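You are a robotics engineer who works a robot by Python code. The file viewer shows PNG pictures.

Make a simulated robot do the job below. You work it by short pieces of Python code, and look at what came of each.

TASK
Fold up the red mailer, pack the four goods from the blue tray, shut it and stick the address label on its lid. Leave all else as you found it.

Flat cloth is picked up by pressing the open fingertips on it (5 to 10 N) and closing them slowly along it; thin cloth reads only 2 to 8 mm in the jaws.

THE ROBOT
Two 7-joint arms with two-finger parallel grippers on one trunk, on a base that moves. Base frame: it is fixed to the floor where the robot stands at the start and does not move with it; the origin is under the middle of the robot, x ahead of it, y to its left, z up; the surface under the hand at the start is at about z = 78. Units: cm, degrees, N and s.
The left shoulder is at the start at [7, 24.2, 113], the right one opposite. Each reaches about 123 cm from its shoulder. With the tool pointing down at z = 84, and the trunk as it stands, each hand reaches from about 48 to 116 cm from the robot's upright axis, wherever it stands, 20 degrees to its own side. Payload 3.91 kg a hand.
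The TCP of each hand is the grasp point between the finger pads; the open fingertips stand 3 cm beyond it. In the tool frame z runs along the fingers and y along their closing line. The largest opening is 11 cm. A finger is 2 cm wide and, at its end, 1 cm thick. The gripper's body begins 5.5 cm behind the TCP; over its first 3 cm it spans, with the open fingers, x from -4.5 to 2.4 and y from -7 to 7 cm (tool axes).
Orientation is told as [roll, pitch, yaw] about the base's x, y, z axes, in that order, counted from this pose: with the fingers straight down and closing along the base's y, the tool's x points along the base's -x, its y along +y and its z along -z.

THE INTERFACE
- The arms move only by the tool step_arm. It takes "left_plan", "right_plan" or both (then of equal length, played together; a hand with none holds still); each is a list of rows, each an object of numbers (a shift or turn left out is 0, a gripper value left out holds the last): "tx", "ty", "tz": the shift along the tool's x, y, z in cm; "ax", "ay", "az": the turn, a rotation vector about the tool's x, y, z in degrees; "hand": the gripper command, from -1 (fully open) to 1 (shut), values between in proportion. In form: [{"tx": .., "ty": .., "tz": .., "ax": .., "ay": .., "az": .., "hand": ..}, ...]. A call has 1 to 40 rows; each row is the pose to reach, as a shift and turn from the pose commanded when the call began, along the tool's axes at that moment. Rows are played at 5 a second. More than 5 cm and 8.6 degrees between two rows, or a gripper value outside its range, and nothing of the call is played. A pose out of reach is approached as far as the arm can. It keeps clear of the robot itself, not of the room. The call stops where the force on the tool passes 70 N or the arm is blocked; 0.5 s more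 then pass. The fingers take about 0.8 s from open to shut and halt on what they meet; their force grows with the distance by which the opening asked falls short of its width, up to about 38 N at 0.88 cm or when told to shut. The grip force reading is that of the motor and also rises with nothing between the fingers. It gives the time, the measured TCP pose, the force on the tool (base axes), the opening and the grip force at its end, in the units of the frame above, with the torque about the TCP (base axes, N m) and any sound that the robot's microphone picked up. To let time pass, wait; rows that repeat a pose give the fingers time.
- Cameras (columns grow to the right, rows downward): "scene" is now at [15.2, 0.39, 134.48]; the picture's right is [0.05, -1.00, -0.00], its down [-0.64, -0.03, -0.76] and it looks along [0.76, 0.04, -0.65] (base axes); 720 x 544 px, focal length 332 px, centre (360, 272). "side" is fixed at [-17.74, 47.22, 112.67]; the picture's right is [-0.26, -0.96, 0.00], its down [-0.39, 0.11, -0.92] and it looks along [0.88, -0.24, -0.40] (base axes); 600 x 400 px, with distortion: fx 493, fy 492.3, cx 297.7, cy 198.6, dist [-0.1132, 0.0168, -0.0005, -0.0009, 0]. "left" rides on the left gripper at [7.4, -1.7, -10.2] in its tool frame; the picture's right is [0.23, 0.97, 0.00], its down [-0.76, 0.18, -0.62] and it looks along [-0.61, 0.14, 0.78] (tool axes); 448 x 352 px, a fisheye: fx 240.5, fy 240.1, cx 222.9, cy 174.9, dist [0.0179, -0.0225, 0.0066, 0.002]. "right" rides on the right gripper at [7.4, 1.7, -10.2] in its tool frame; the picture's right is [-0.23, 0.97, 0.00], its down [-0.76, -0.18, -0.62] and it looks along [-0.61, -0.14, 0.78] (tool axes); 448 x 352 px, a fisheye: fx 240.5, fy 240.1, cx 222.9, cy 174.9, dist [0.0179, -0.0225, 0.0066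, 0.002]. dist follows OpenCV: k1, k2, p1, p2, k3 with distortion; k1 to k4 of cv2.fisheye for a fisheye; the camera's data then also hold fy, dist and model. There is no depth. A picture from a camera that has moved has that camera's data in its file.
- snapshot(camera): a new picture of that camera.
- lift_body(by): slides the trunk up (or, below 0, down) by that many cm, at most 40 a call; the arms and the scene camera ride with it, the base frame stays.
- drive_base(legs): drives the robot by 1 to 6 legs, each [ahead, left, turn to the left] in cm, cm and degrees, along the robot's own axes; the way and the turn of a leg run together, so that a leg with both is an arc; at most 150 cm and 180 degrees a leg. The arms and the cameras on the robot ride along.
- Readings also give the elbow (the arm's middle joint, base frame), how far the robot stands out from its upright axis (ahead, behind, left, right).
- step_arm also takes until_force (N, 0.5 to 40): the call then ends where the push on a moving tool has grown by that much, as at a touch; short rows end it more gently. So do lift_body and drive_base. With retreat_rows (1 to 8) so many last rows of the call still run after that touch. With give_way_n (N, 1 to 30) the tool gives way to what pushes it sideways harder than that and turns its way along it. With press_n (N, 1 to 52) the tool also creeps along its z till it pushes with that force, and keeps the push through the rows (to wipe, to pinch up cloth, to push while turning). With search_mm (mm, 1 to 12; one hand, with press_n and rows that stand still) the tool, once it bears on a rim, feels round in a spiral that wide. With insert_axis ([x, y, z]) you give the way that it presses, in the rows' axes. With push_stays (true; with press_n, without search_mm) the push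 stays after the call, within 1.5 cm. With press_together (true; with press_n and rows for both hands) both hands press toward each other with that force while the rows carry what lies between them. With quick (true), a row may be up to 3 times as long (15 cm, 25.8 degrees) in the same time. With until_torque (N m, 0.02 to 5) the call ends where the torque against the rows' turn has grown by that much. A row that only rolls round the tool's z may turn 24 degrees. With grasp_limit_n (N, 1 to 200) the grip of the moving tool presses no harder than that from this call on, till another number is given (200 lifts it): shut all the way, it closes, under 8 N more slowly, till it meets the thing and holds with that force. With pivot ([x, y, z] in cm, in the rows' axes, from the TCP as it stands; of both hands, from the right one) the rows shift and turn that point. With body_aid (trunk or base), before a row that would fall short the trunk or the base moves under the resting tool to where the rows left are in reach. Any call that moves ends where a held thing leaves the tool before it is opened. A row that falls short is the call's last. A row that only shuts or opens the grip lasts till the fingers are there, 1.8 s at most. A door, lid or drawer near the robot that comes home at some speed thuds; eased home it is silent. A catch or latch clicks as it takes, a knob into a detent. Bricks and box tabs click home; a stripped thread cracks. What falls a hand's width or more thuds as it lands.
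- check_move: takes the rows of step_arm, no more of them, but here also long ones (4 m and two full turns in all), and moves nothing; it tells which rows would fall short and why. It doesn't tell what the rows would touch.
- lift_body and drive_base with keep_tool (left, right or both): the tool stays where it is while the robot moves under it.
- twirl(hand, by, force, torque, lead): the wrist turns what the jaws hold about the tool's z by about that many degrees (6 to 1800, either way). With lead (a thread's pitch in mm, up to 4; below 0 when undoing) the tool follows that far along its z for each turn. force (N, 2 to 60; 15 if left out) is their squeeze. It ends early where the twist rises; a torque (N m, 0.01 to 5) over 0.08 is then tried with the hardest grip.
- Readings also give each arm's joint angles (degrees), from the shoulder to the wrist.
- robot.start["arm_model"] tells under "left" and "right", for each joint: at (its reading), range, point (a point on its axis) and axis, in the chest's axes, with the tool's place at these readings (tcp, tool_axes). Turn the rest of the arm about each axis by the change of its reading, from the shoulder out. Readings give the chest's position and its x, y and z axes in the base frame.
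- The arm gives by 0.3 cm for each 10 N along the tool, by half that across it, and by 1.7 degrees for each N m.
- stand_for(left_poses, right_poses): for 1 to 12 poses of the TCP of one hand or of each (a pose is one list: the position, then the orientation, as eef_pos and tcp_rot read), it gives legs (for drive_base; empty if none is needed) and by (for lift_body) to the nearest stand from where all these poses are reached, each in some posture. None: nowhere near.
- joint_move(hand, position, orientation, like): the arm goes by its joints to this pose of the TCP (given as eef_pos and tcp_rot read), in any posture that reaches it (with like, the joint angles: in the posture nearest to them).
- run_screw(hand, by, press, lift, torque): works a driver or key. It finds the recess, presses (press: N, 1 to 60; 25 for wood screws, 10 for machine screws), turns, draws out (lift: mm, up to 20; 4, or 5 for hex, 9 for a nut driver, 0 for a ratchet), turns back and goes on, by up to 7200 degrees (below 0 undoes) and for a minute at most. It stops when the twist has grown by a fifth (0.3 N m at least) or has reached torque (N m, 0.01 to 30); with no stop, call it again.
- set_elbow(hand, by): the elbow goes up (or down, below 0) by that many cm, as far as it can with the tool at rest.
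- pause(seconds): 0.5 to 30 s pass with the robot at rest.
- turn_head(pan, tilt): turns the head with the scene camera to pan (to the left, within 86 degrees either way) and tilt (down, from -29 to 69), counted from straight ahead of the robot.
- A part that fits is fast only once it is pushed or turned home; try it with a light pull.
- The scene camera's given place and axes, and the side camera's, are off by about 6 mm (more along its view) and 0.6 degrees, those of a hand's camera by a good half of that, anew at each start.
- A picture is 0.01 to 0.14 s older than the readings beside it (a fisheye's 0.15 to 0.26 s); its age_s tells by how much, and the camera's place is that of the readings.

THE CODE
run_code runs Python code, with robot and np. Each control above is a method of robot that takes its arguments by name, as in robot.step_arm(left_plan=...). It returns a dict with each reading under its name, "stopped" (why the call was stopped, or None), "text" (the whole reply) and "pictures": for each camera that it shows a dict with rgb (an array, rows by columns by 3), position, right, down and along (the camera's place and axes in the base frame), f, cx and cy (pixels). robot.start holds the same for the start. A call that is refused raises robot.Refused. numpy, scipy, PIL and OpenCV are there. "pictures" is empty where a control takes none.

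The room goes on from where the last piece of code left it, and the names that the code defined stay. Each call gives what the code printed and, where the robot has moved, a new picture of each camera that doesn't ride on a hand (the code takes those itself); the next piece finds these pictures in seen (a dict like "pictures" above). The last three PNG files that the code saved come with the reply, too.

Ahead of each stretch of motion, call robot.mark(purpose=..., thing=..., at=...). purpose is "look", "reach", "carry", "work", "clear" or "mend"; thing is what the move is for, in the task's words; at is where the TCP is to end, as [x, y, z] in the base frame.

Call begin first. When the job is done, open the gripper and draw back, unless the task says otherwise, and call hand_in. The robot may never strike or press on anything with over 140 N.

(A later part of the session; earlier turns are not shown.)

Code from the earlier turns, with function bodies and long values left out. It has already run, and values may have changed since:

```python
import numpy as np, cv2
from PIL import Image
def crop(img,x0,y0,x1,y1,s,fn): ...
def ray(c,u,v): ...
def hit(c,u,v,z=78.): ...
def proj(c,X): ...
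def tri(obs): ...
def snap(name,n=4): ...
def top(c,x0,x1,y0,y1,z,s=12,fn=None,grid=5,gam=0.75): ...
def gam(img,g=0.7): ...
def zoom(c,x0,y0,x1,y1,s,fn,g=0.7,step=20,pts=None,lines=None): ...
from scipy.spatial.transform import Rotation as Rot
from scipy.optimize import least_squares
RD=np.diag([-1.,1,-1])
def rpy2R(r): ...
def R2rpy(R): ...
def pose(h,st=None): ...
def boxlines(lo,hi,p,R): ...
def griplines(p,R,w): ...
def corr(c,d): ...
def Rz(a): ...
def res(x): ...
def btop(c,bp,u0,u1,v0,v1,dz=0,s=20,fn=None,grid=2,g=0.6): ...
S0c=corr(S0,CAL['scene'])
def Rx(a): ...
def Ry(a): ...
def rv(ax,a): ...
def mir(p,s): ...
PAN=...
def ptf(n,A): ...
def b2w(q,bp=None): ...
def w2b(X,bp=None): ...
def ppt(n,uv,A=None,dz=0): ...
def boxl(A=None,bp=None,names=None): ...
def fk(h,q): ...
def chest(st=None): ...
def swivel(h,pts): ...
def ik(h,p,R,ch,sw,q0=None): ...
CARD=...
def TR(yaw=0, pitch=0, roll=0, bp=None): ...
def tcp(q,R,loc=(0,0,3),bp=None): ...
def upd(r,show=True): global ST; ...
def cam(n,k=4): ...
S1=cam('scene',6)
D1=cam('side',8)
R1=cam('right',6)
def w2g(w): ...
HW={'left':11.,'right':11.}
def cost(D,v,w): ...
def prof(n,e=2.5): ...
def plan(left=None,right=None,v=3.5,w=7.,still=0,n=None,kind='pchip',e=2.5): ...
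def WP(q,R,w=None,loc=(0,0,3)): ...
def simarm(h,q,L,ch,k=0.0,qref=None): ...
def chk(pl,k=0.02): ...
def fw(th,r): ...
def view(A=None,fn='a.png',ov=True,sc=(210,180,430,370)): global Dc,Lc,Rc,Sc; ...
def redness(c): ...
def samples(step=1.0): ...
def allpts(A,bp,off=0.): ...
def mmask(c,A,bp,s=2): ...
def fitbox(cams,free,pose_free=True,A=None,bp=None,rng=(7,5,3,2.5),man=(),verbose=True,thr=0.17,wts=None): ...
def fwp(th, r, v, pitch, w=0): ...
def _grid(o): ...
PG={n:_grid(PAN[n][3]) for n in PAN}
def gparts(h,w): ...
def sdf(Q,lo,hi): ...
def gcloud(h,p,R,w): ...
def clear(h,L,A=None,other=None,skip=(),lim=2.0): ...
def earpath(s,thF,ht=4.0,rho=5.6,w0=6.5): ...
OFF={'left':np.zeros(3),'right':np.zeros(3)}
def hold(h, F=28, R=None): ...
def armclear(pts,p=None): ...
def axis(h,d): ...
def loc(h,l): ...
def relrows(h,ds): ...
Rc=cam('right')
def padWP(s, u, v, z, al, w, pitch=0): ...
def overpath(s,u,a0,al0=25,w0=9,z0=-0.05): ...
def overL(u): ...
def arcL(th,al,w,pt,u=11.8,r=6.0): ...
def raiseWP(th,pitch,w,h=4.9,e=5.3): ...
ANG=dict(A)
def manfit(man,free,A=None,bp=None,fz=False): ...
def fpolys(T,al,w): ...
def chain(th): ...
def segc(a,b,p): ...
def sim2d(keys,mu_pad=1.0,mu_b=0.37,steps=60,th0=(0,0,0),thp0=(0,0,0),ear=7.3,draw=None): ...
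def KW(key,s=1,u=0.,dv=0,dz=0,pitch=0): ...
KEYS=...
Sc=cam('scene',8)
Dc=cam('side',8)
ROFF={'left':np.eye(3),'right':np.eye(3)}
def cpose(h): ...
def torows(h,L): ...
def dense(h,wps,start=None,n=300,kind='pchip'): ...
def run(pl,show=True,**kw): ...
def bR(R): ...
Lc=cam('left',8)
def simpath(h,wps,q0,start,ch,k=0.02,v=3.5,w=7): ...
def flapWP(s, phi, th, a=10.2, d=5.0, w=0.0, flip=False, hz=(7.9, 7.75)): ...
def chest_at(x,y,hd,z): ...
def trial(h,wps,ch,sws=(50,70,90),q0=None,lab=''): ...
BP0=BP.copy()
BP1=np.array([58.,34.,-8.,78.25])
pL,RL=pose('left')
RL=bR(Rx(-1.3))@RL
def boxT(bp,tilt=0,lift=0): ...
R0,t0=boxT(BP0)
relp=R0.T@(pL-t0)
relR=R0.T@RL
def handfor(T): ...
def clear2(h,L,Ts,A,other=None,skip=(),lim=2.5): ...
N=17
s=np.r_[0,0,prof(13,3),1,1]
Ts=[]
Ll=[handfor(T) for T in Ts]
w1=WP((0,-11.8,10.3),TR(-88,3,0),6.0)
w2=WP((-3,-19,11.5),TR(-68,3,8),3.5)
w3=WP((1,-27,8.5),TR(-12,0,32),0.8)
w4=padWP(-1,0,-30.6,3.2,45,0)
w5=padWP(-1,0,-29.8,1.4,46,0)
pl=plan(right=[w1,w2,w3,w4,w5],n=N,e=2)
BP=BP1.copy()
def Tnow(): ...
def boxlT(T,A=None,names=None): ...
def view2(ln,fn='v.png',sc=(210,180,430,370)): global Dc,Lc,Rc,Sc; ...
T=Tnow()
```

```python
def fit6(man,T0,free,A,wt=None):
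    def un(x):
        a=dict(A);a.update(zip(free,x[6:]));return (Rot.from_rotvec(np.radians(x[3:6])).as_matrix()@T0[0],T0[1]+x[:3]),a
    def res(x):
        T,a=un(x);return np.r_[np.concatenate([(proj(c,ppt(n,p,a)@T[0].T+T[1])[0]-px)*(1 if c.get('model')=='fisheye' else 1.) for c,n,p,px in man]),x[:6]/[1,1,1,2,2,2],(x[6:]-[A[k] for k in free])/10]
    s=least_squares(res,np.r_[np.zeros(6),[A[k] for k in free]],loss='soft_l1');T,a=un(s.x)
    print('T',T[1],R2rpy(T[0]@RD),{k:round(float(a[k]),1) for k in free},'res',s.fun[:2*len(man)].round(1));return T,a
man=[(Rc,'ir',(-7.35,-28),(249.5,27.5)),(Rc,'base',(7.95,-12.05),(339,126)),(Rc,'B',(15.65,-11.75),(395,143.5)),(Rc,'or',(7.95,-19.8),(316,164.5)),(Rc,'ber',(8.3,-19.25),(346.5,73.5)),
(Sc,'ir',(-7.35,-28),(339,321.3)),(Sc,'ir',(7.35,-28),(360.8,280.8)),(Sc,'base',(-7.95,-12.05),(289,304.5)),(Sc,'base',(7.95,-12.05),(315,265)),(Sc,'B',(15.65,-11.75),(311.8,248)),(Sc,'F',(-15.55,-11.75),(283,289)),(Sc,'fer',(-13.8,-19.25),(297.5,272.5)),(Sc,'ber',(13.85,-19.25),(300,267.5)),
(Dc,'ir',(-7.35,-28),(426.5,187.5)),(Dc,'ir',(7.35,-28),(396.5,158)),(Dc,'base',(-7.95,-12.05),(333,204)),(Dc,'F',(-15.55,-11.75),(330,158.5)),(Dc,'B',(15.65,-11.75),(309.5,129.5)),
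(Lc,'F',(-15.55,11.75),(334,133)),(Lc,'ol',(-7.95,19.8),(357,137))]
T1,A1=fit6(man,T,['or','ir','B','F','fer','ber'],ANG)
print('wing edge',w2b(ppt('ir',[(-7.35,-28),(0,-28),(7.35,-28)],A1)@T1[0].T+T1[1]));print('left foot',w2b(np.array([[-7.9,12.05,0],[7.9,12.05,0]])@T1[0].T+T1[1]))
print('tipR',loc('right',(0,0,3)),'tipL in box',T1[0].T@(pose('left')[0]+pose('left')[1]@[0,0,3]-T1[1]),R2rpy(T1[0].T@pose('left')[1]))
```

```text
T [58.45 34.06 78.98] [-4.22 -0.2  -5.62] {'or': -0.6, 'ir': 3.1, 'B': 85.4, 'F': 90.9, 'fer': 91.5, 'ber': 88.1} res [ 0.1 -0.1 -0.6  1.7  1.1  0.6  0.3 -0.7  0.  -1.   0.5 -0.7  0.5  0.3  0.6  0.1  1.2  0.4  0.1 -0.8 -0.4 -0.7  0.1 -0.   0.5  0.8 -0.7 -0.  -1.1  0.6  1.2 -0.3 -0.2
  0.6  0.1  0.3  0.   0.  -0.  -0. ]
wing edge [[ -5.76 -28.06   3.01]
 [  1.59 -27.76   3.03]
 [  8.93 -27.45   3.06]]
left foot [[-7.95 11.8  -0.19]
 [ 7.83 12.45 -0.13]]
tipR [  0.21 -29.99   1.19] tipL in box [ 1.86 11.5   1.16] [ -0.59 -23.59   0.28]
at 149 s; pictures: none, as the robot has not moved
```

```python
BP=np.array([58.43,33.85,-5.6,78.25]);ANG.update(A1);ANG['or']=0;ANG['ir']=0
pL,RL=pose('left');T1=(T1[0],T1[1]+Rz(BP[2])@[0,-0.12,0]);relp=T1[0].T@(pL-T1[1]);relR=T1[0].T@RL
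wps=[padWP(-1,0,-26.2,1.3,46,0)]+[KW(k,-1) for k in KEYS[2:7]]
pl=plan(right=wps,v=1.7,w=5,e=2)
N=len(pl['right']);print(N)
Lb=[]
for i in range(N):
    f=np.clip((i-2)/5,0,1);f=f*f*(3-2*f)
    Rb=Rz(BP[2])@Rx(-4.2*(1-f)+1.0*np.clip((i-6)/2,0,1));piv=np.array([0,12.2,-0.25])
    tb=np.array([BP[0],BP[1],BP[3]])+Rz(BP[2])@piv-Rb@piv-[0,0,0.17*(1-f)+0.55*f]
    Lb.append(handfor((Rb,tb)))
print('first left row',Lb[0][0]-pL,np.degrees(Rot.from_matrix(Lb[0][1]@RL.T).as_rotvec()))
pl['left']=Lb
chk(pl);clear('right',pl['right'],other=Lb,skip=('or','gr','ir'))
print([np.round(w2b(p+R@[0,-w/2,3]),1) for p,R,w in pl['right']])
```

```text
15
first left row [ 0.01 -0.04 -0.  ] [0.04 0.2  0.02]
{'right': 15, 'left': 15} every row is in reach
   right clear card/leftwall/backwall [ 4.21 61.06 41.33] q [  49.   15.  -84.   88. -127.   33.  -93.] max|j6| 33.0 sw 66.0
   left clear card/leftwall/backwall [51.28  9.22 35.09] q [ 20.  52. -38.  88.  51. -55.   7.] max|j6| 55.0 sw 72.0
right 15 near: {('low', 'z'): (0.45, 0), ('f-', 'ber'): (0.51, 14), ('f-', 'fer'): (0.93, 14)}
[array([ -1.3, -29.5,   1.2]), array([ -0.7, -28.4,   1.2]), array([ -0.1, -26.9,   1.3]), array([  0. , -25.4,   1.8]), array([  0. , -24.3,   3.1]), array([  0. , -23.3,   4.1]), array([  0. , -22.4,   4.8]), array([ -0. , -21.2,   5.2]), array([  0. , -19.9,   5.2]), array([ -0. , -18.5,   5.3]), array([ -0. , -17. ,   5.5]), array([  0. , -15.4,   5.7]), array([  0. , -13.9,   5.9]), array([  0. , -12.8,   6.1]), array([  0. , -12.5,   6.1])]
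at 149 s; pictures: scene, side
```

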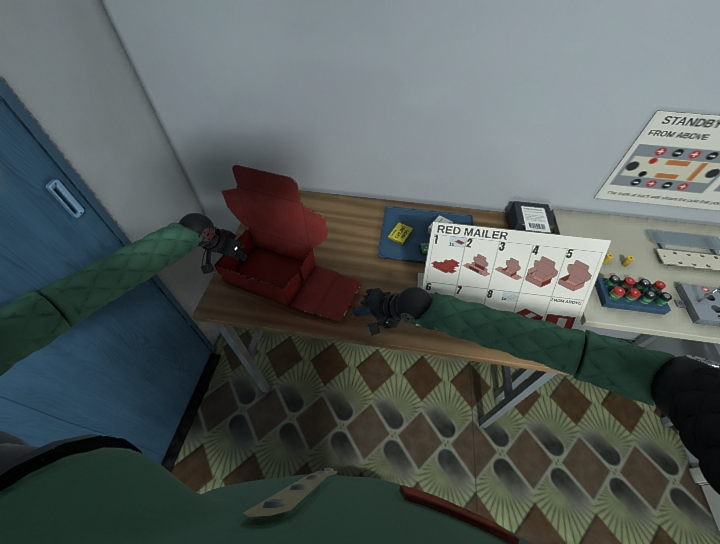

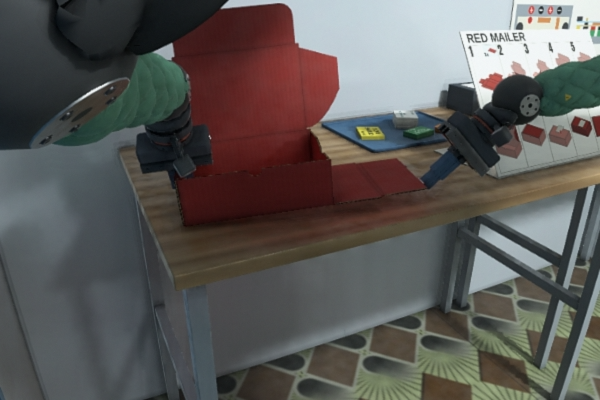

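```python
robot.mark(purpose='work',thing='right side wall of the red mailer',at=[round(float(x),1) for x in pl['right'][-1][0]])
r=run(pl)
A2=dict(ANG);A2.update({'or':88,'gr':55,'ir':55})
view2(boxl(A2))
```

```text
t 151.9 stopped: None
  left tip(b) [ 1.74 11.83  0.77] rpy [  0.4 -23.4  -5.8] F(b) [-0.83  4.34  9.5 ] T [-0.    0.65 -0.17] w 0.92 gf 15.3 
     el [4.1, 53.18, 112.56] q [20.9, 53.8, -39.5, 89.5, 51.6, -54.4, 8.3]
  right tip(b) [  0.08 -10.78   8.53] rpy [50.2  0.1 -5.9] F(b) [-1.97 -2.4   2.3 ] T [0.11 0.   0.04] w 5.6 gf 0.0 
     el [46.34, -42.86, 108.47] q [48.5, 15.8, -83.2, 89.7, -128.6, 34.2, -91.7]
  >> left joints allow a turn about the tool's z of: [200.0, -230.0]
  >> right joints allow a turn about the tool's z of: [180.0, -150.0]
   right err(b) [ 0.07 -0.09  0.28] swivel 65 clear [10.36 61.17 41.61] chest z 143.06
   left err(b) [-0.11  0.23  0.16] swivel 74 clear [51.52  8.69 35.62] chest z 143.06
at 152 s; pictures: scene, side, v.png
```

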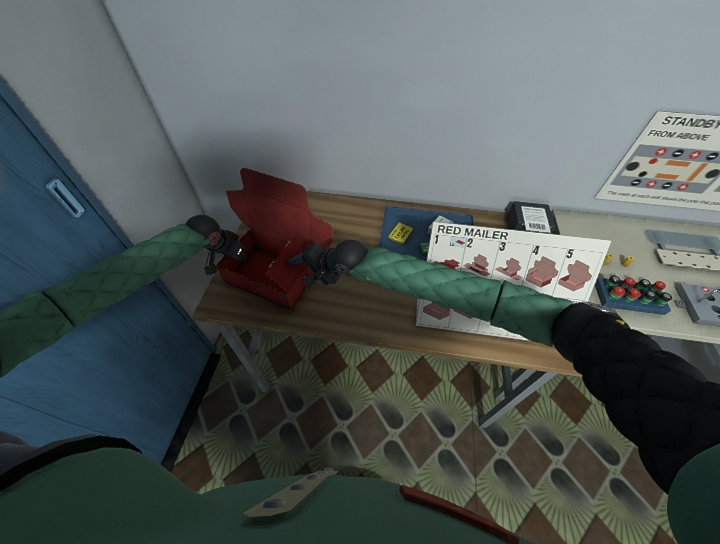

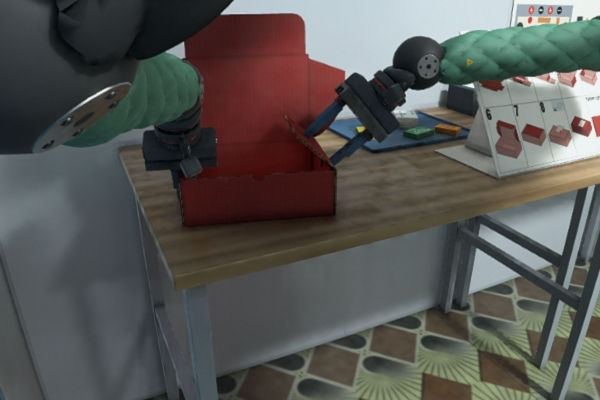

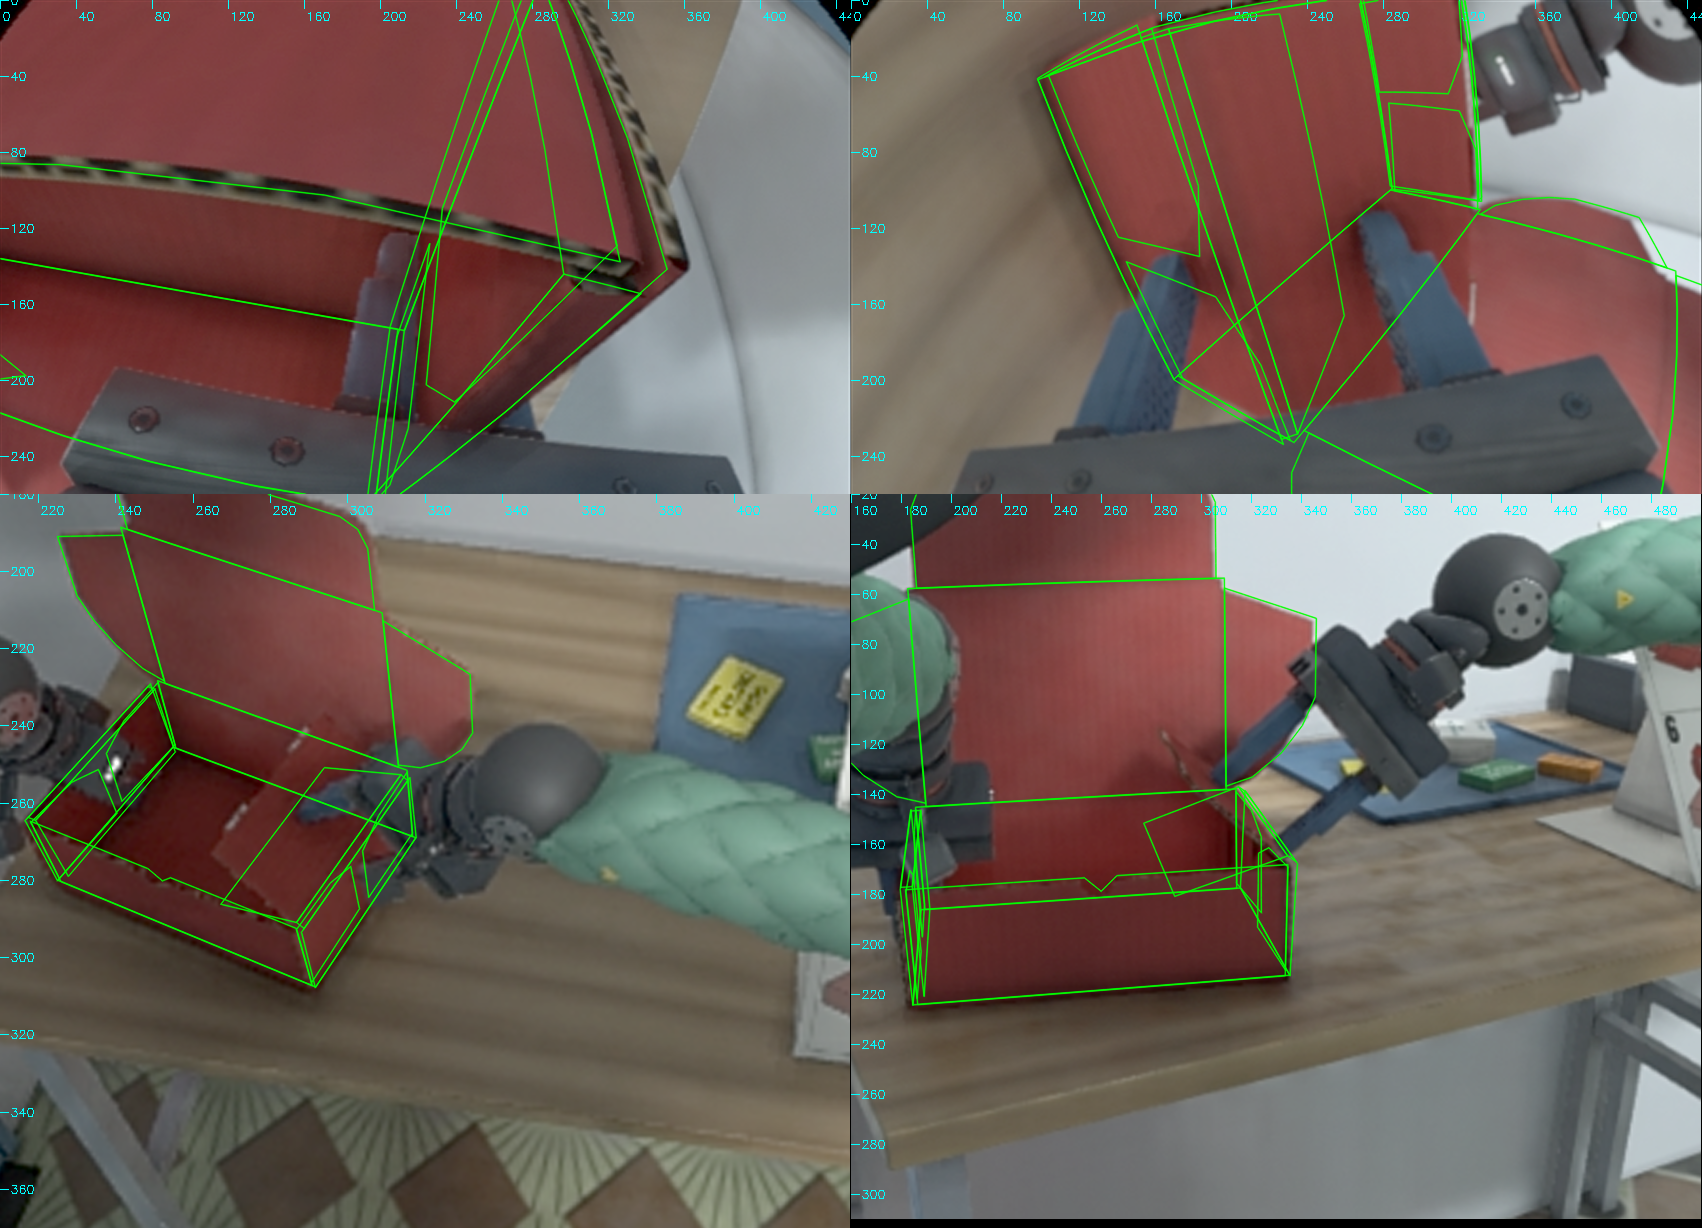

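```python
dv=-0.12
wps=[KW(KEYS[7],-1,0,dv),KW(KEYS[8],-1,0.3,dv,pitch=6),KW(KEYS[9],-1,1.0,dv,pitch=15),KW(KEYS[10],-1,1.8,dv,pitch=23),WP((2.0,-11.62,2.3),TR(0,25,-1.0),1.4)]
pl=plan(right=wps,v=1.5,w=5.5,e=2)
pl['right']+=[WP((2.0,-11.76,2.15),TR(0,25,-2.6),0.6),WP((2.0,-11.92,2.0),TR(0,25,-4),0.6)]
chk(pl);clear('right',pl['right'],skip=('or','gr','ir','fer','ber'))
print([(np.round(w2b(p+R@[0,-w/2,3]),1),round(float(w),1)) for p,R,w in pl['right']])
```

```text
{'right': 17} every row is in reach
   right clear card/leftwall/backwall [ 9.88 51.71 40.06] q [  67.   -6. -111.   72. -132.   77.  -70.] max|j6| 77.0 sw 92.0
right 17 near: {('f+', 'base'): (1.5, 16), ('f-', 'base'): (1.61, 16), ('low', 'z'): (1.5, 16)}
[(array([  0. , -12.6,   6.4]), 5.6), (array([  0. , -12.5,   6.3]), 5.5), (array([ -0. , -12.4,   6.3]), 5.4), (array([ -0. , -12.4,   6.2]), 5.3), (array([ -0. , -12.3,   6.1]), 5.2), (array([  0. , -12.3,   6.1]), 5.1), (array([  0.1, -12.2,   6. ]), 5.1), (array([  0.1, -12.2,   5.9]), 5.0), (array([  0.2, -12.2,   5.7]), 4.9), (array([  0.4, -12.4,   5.4]), 4.7), (array([  0.7, -12.4,   4.8]), 4.4), (array([  1.1, -12.2,   4. ]), 3.9), (array([  1.6, -12.3,   3.2]), 3.2), (array([  1.9, -12.3,   2.5]), 2.0), (array([  2. , -12.3,   2.3]), 1.4), (array([  2. , -12.1,   2.2]), 0.6), (array([  2. , -12.2,   2. ]), 0.6)]
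at 152 s; pictures: scene, side
```

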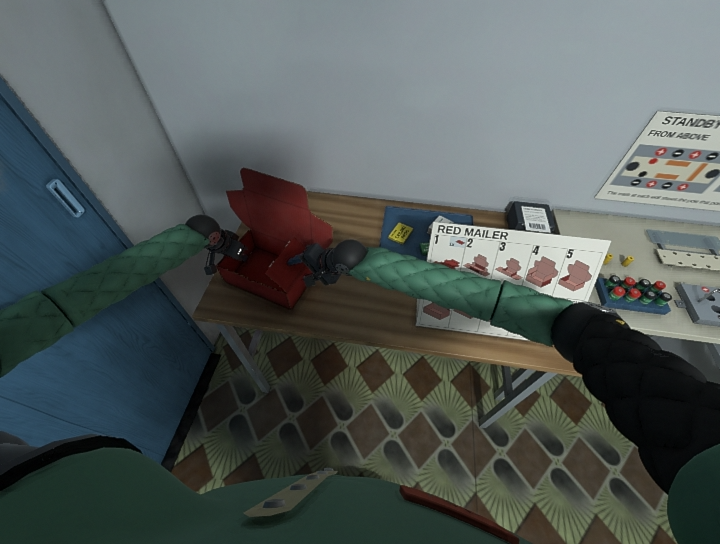

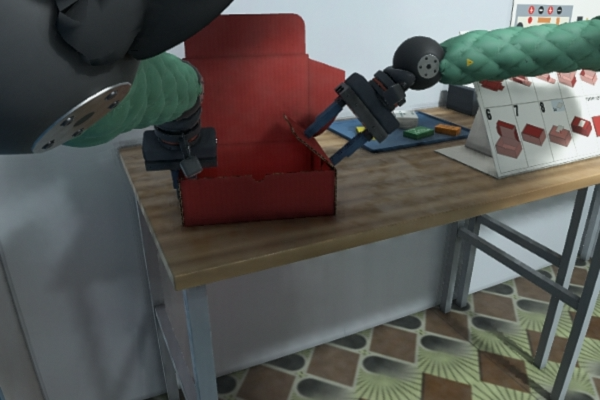

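```python
def quant(h,L,st=0.35):
    w0=HW[h];out=[]
    for i,(p,R,w) in enumerate(L):
        if abs(w-w0)>=st and (abs(w-L[-1][2])>=st or abs(w-L[-1][2])<1e-6): w0=w
        elif abs(w-L[-1][2])<st and abs(L[-1][2]-w0)>=st and abs(w-w0)>=st: w0=L[-1][2]
        out.append((p,R,w0))
    return out
pl['right']=quant('right',pl['right']);print([round(float(x[2]),1) for x in pl['right']])
robot.mark(purpose='work',thing='right inner wall of the red mailer',at=[round(float(x),1) for x in pl['right'][-1][0]])
r=run(pl)
ANG.update({'or':90,'gr':90,'ir':90,'fer':90,'ber':90})
view2(boxl(ANG))
```

```text
[5.6, 5.6, 5.6, 5.6, 5.2, 5.2, 5.2, 5.2, 4.9, 4.9, 4.4, 3.9, 3.2, 2.0, 1.4, 0.6, 0.6]
t 155.6 stopped: None
  left tip(b) [ 1.72 12.05  0.88] rpy [  0.5 -23.4  -5.6] F(b) [ 2.09  7.34 11.1 ] T [0.03 0.69 0.05] w 0.92 gf 15.4 
     el [4.37, 53.3, 112.23] q [21.1, 53.4, -39.6, 89.1, 51.3, -54.6, 8.5]
  right tip(b) [  1.52 -10.94   3.35] rpy [ -0.5 -24.8  -5.7] F(b) [-2.3  10.12 38.  ] T [1.64 0.35 0.63] w 1.98 gf 33.1 
     el [50.85, -24.11, 118.36] q [63.5, -3.3, -104.3, 75.9, -138.5, 79.1, -72.0]
  >> right joints allow a turn about the tool's z of: [260.0, -110.0]
   right err(b) [-0.47  0.79  1.36] swivel 84 clear [15.92 51.97 42.23] chest z 143.08
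at 156 s; pictures: scene, side, v.png
```

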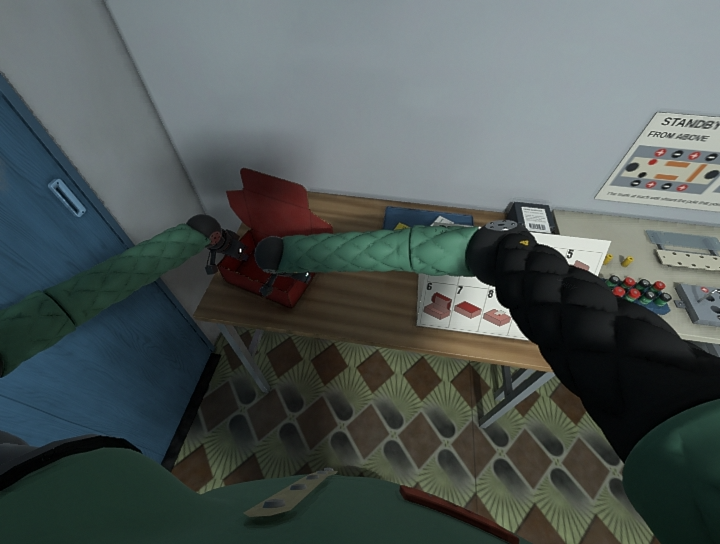

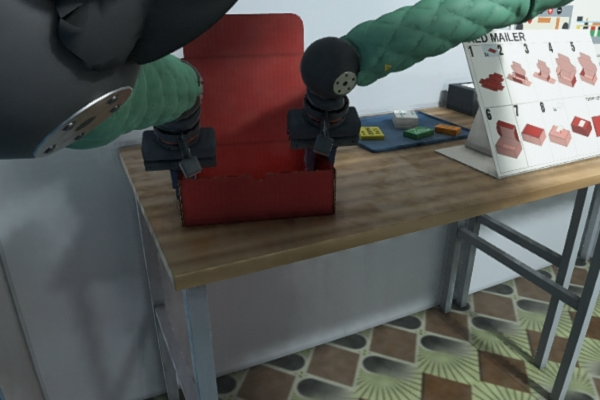

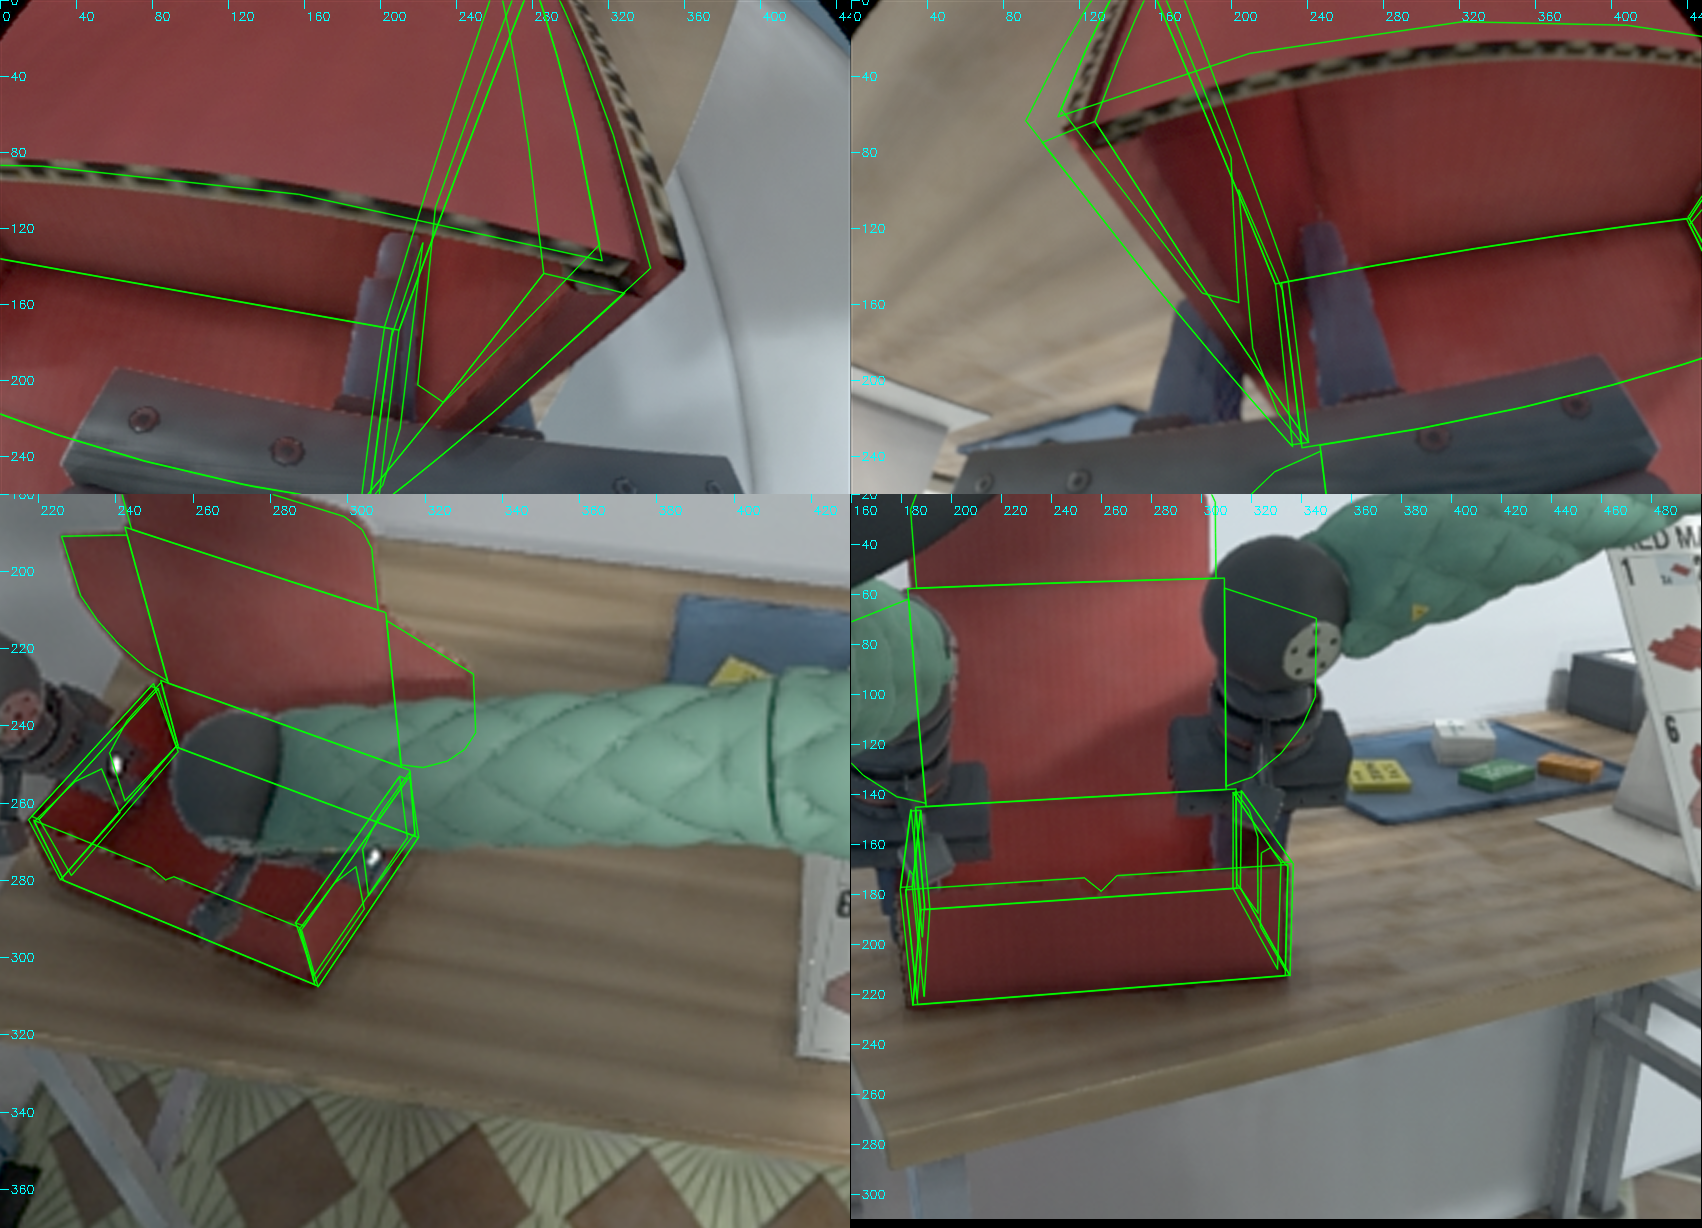

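```python
robot.mark(purpose='work',thing='right inner wall of the red mailer',at=[round(float(x),1) for x in pose('right')[0]+[0,0,0.5]])
r=robot.step_arm(right_plan=relrows('right',[(0,0.05,0.9),(0,0.1,1.6),(0,0.15,2.0),(0,0.15,2.1)]));upd(r)
Rc=cam('right',6);zoom(Rc,80,0,330,260,4,'a.png',0.5,step=10)
```

```text
t 157.0 stopped: None
  left tip(b) [ 2.02 11.81  1.01] rpy [ -0.4 -23.5  -5.3] F(b) [4.52 6.17 9.1 ] T [-0.45  0.52  0.08] w 0.92 gf 15.3 
     el [4.29, 52.84, 112.37] q [20.9, 53.7, -39.4, 89.4, 52.2, -54.3, 8.3]
  right tip(b) [  1.89 -11.75   3.73] rpy [ -3. -25.  -5.] F(b) [-2.29 -7.36  1.3 ] T [ 0.7  -0.06  0.61] w 1.01 gf 18.5 
     el [51.31, -24.06, 119.06] q [64.4, -3.4, -104.7, 76.4, -137.5, 81.6, -72.2]
  >> right joints allow a turn about the tool's z of: [260.0, -110.0]
at 157 s; pictures: scene, side, a.png
```

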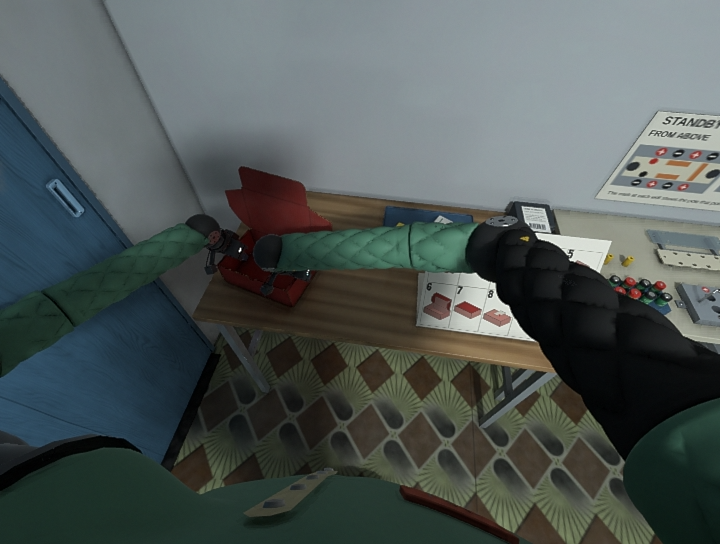

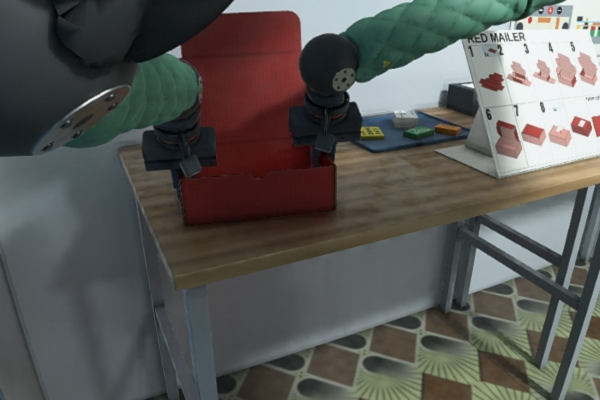

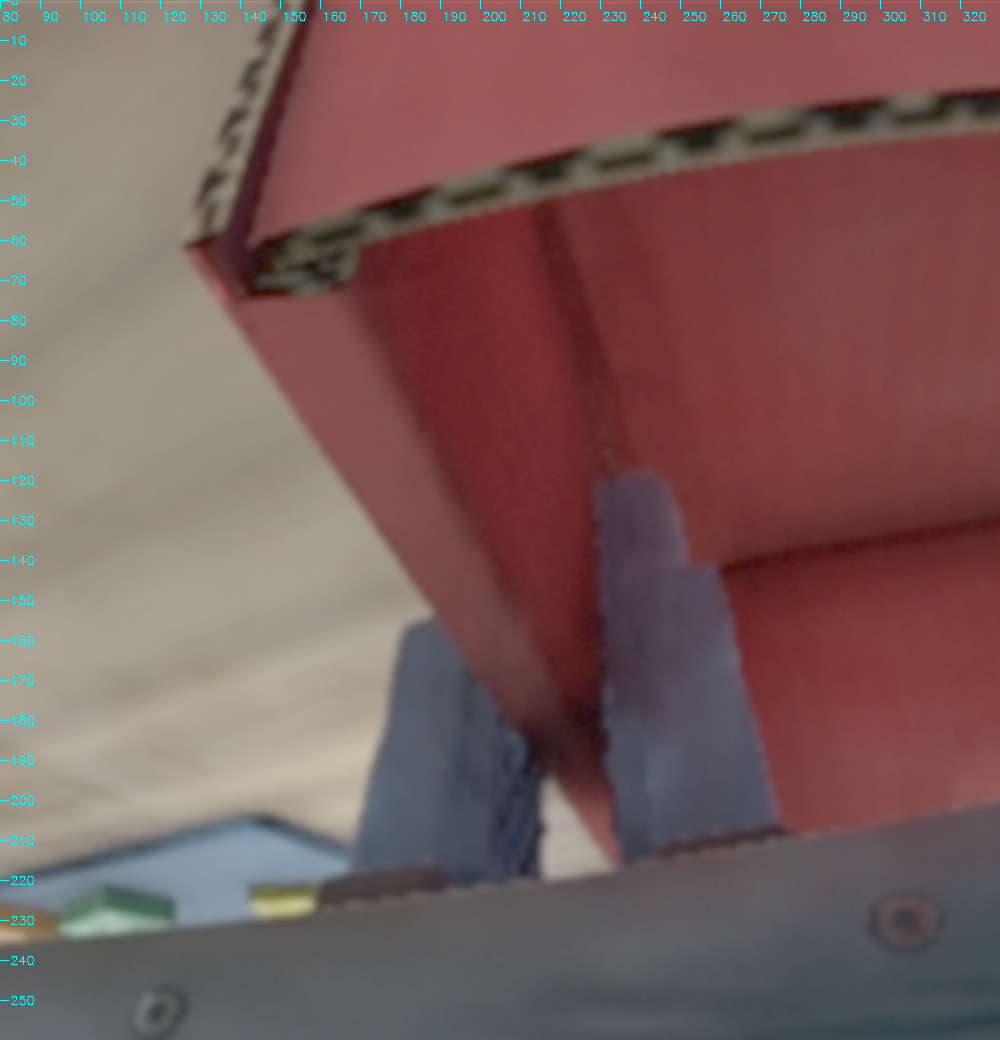

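```python
robot.mark(purpose='work',thing='right inner wall of the red mailer',at=[round(float(x),1) for x in pose('right')[0]-[0,0,2.9]])
r=robot.step_arm(right_plan=relrows('right',[(0,-0.15,-0.5),(0,-0.3,-1.0)]+[(0,-0.3,-1.2)]*7),press_n=42,insert_axis=axis('right',(0,0,-1)));upd(r)
Rc=cam('right',6);zoom(Rc,80,0,330,260,4,'a.png',0.5,step=10)
```

```text
t 159.2 stopped: None
  left tip(b) [ 1.97 11.75  0.82] rpy [  0.5 -23.6  -5.6] F(b) [6.29 5.54 8.1 ] T [0.07 0.48 0.18] w 0.92 gf 15.1 
     el [3.89, 53.1, 112.39] q [21.1, 53.4, -39.6, 89.1, 51.2, -54.5, 8.7]
  right tip(b) [  1.77 -11.76   0.89] rpy [ -1.7 -24.5  -5.1] F(b) [-1.   -7.23 32.5 ] T [1.29 0.49 0.83] w 1.03 gf 19.1 
     el [50.29, -23.72, 117.8] q [62.7, -3.7, -105.7, 73.7, -138.3, 78.0, -72.5]
  >> right joints allow a turn about the tool's z of: [260.0, -110.0]
  >> heard: click, click
at 159 s; pictures: scene, side, a.png
```

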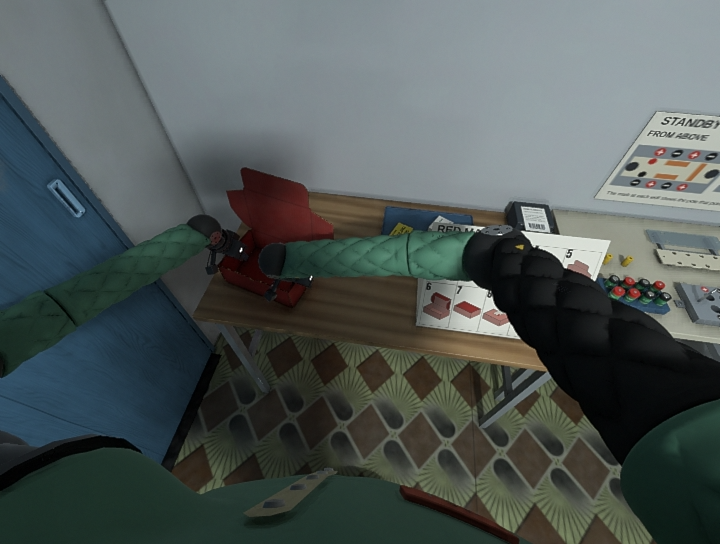

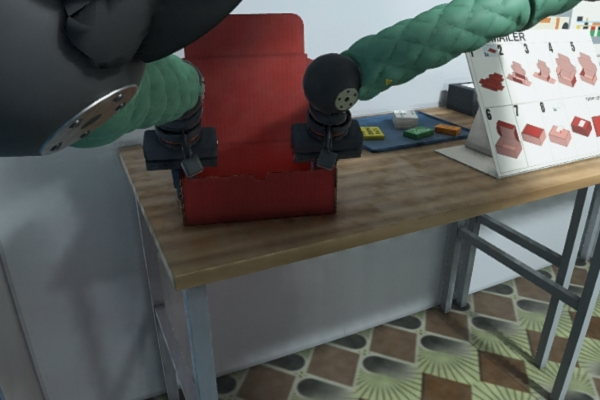

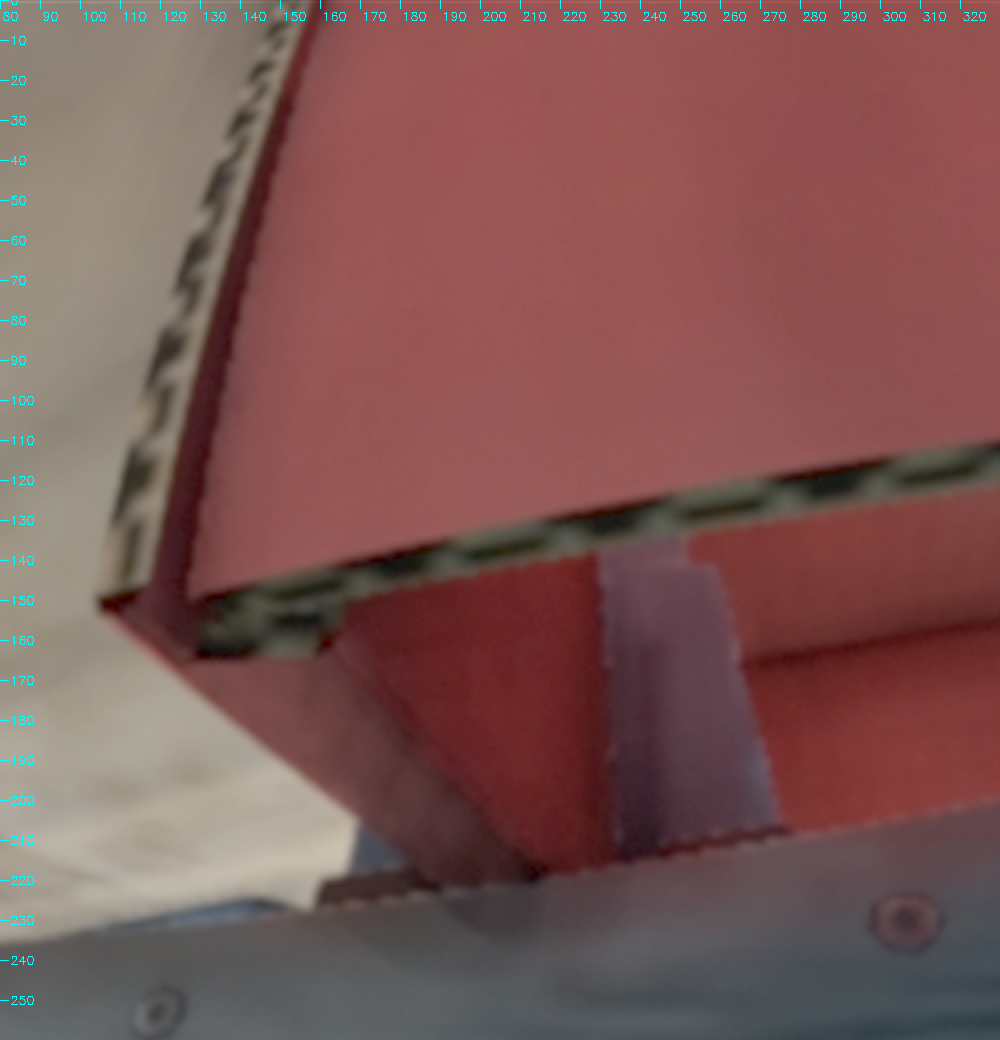

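```python
Dc=cam('side',12)
def around(c,X,m,s,g=0.6):
    uv=proj(c,X);x0,y0=np.floor(uv.min(0)-m);x1,y1=np.ceil(uv.max(0)+m);return zoom(c,x0,y0,x1,y1,s,None,g,step=10)
def stack(ims,fn,hor=False):
    if hor:
        H=max(i.shape[0] for i in ims);o=np.hstack([np.pad(i,((0,H-i.shape[0]),(0,4),(0,0))) for i in ims])
    else:
        W=max(i.shape[1] for i in ims);o=np.vstack([np.pad(i,((0,4),(0,W-i.shape[1]),(0,0))) for i in ims])
    if fn: Image.fromarray(o).save(fn)
    return o
G=np.array([[82,5,78],[102,3,84],[102,-22,84],[82,-28,78]])
for n in['S0c','S1','R1','R0c','L1','L0c']: print(n,globals()[n]['position'],proj(globals()[n],G).round().tolist())
stack([around(D1,G,8,10),around(S1,G,8,12)],'a.png')
stack([around(R1,G,10,8)],'b.png')
stack([around(S0c,G,8,12)],'c.png')
```

```text
S0c [ 15.32   0.24 133.9 ] [[353.0, 268.0], [364.0, 210.0], [449.0, 212.0], [480.0, 273.0]]
S1 [  6.71  -5.24 162.22] [[402.0, 247.0], [423.0, 197.0], [495.0, 213.0], [502.0, 272.0]]
R1 [ 56.56 -29.32 148.86] [[333.0, 96.0], [324.0, 156.0], [253.0, 159.0], [232.0, 96.0]]
R0c [ 59.39 -31.21 118.88] [[407.0, 108.0], [398.0, 194.0], [305.0, 215.0], [266.0, 129.0]]
L1 [ 53.98  26.41 143.95] [[118.0, 82.0], [95.0, 144.0], [34.0, 124.0], [33.0, 59.0]]
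L0c [ 66.34  24.23 113.93] [[90.0, 93.0], [78.0, 199.0], [-5.0, 177.0], [-25.0, 86.0]]
at 159 s; pictures: a.png, b.png, c.png
```

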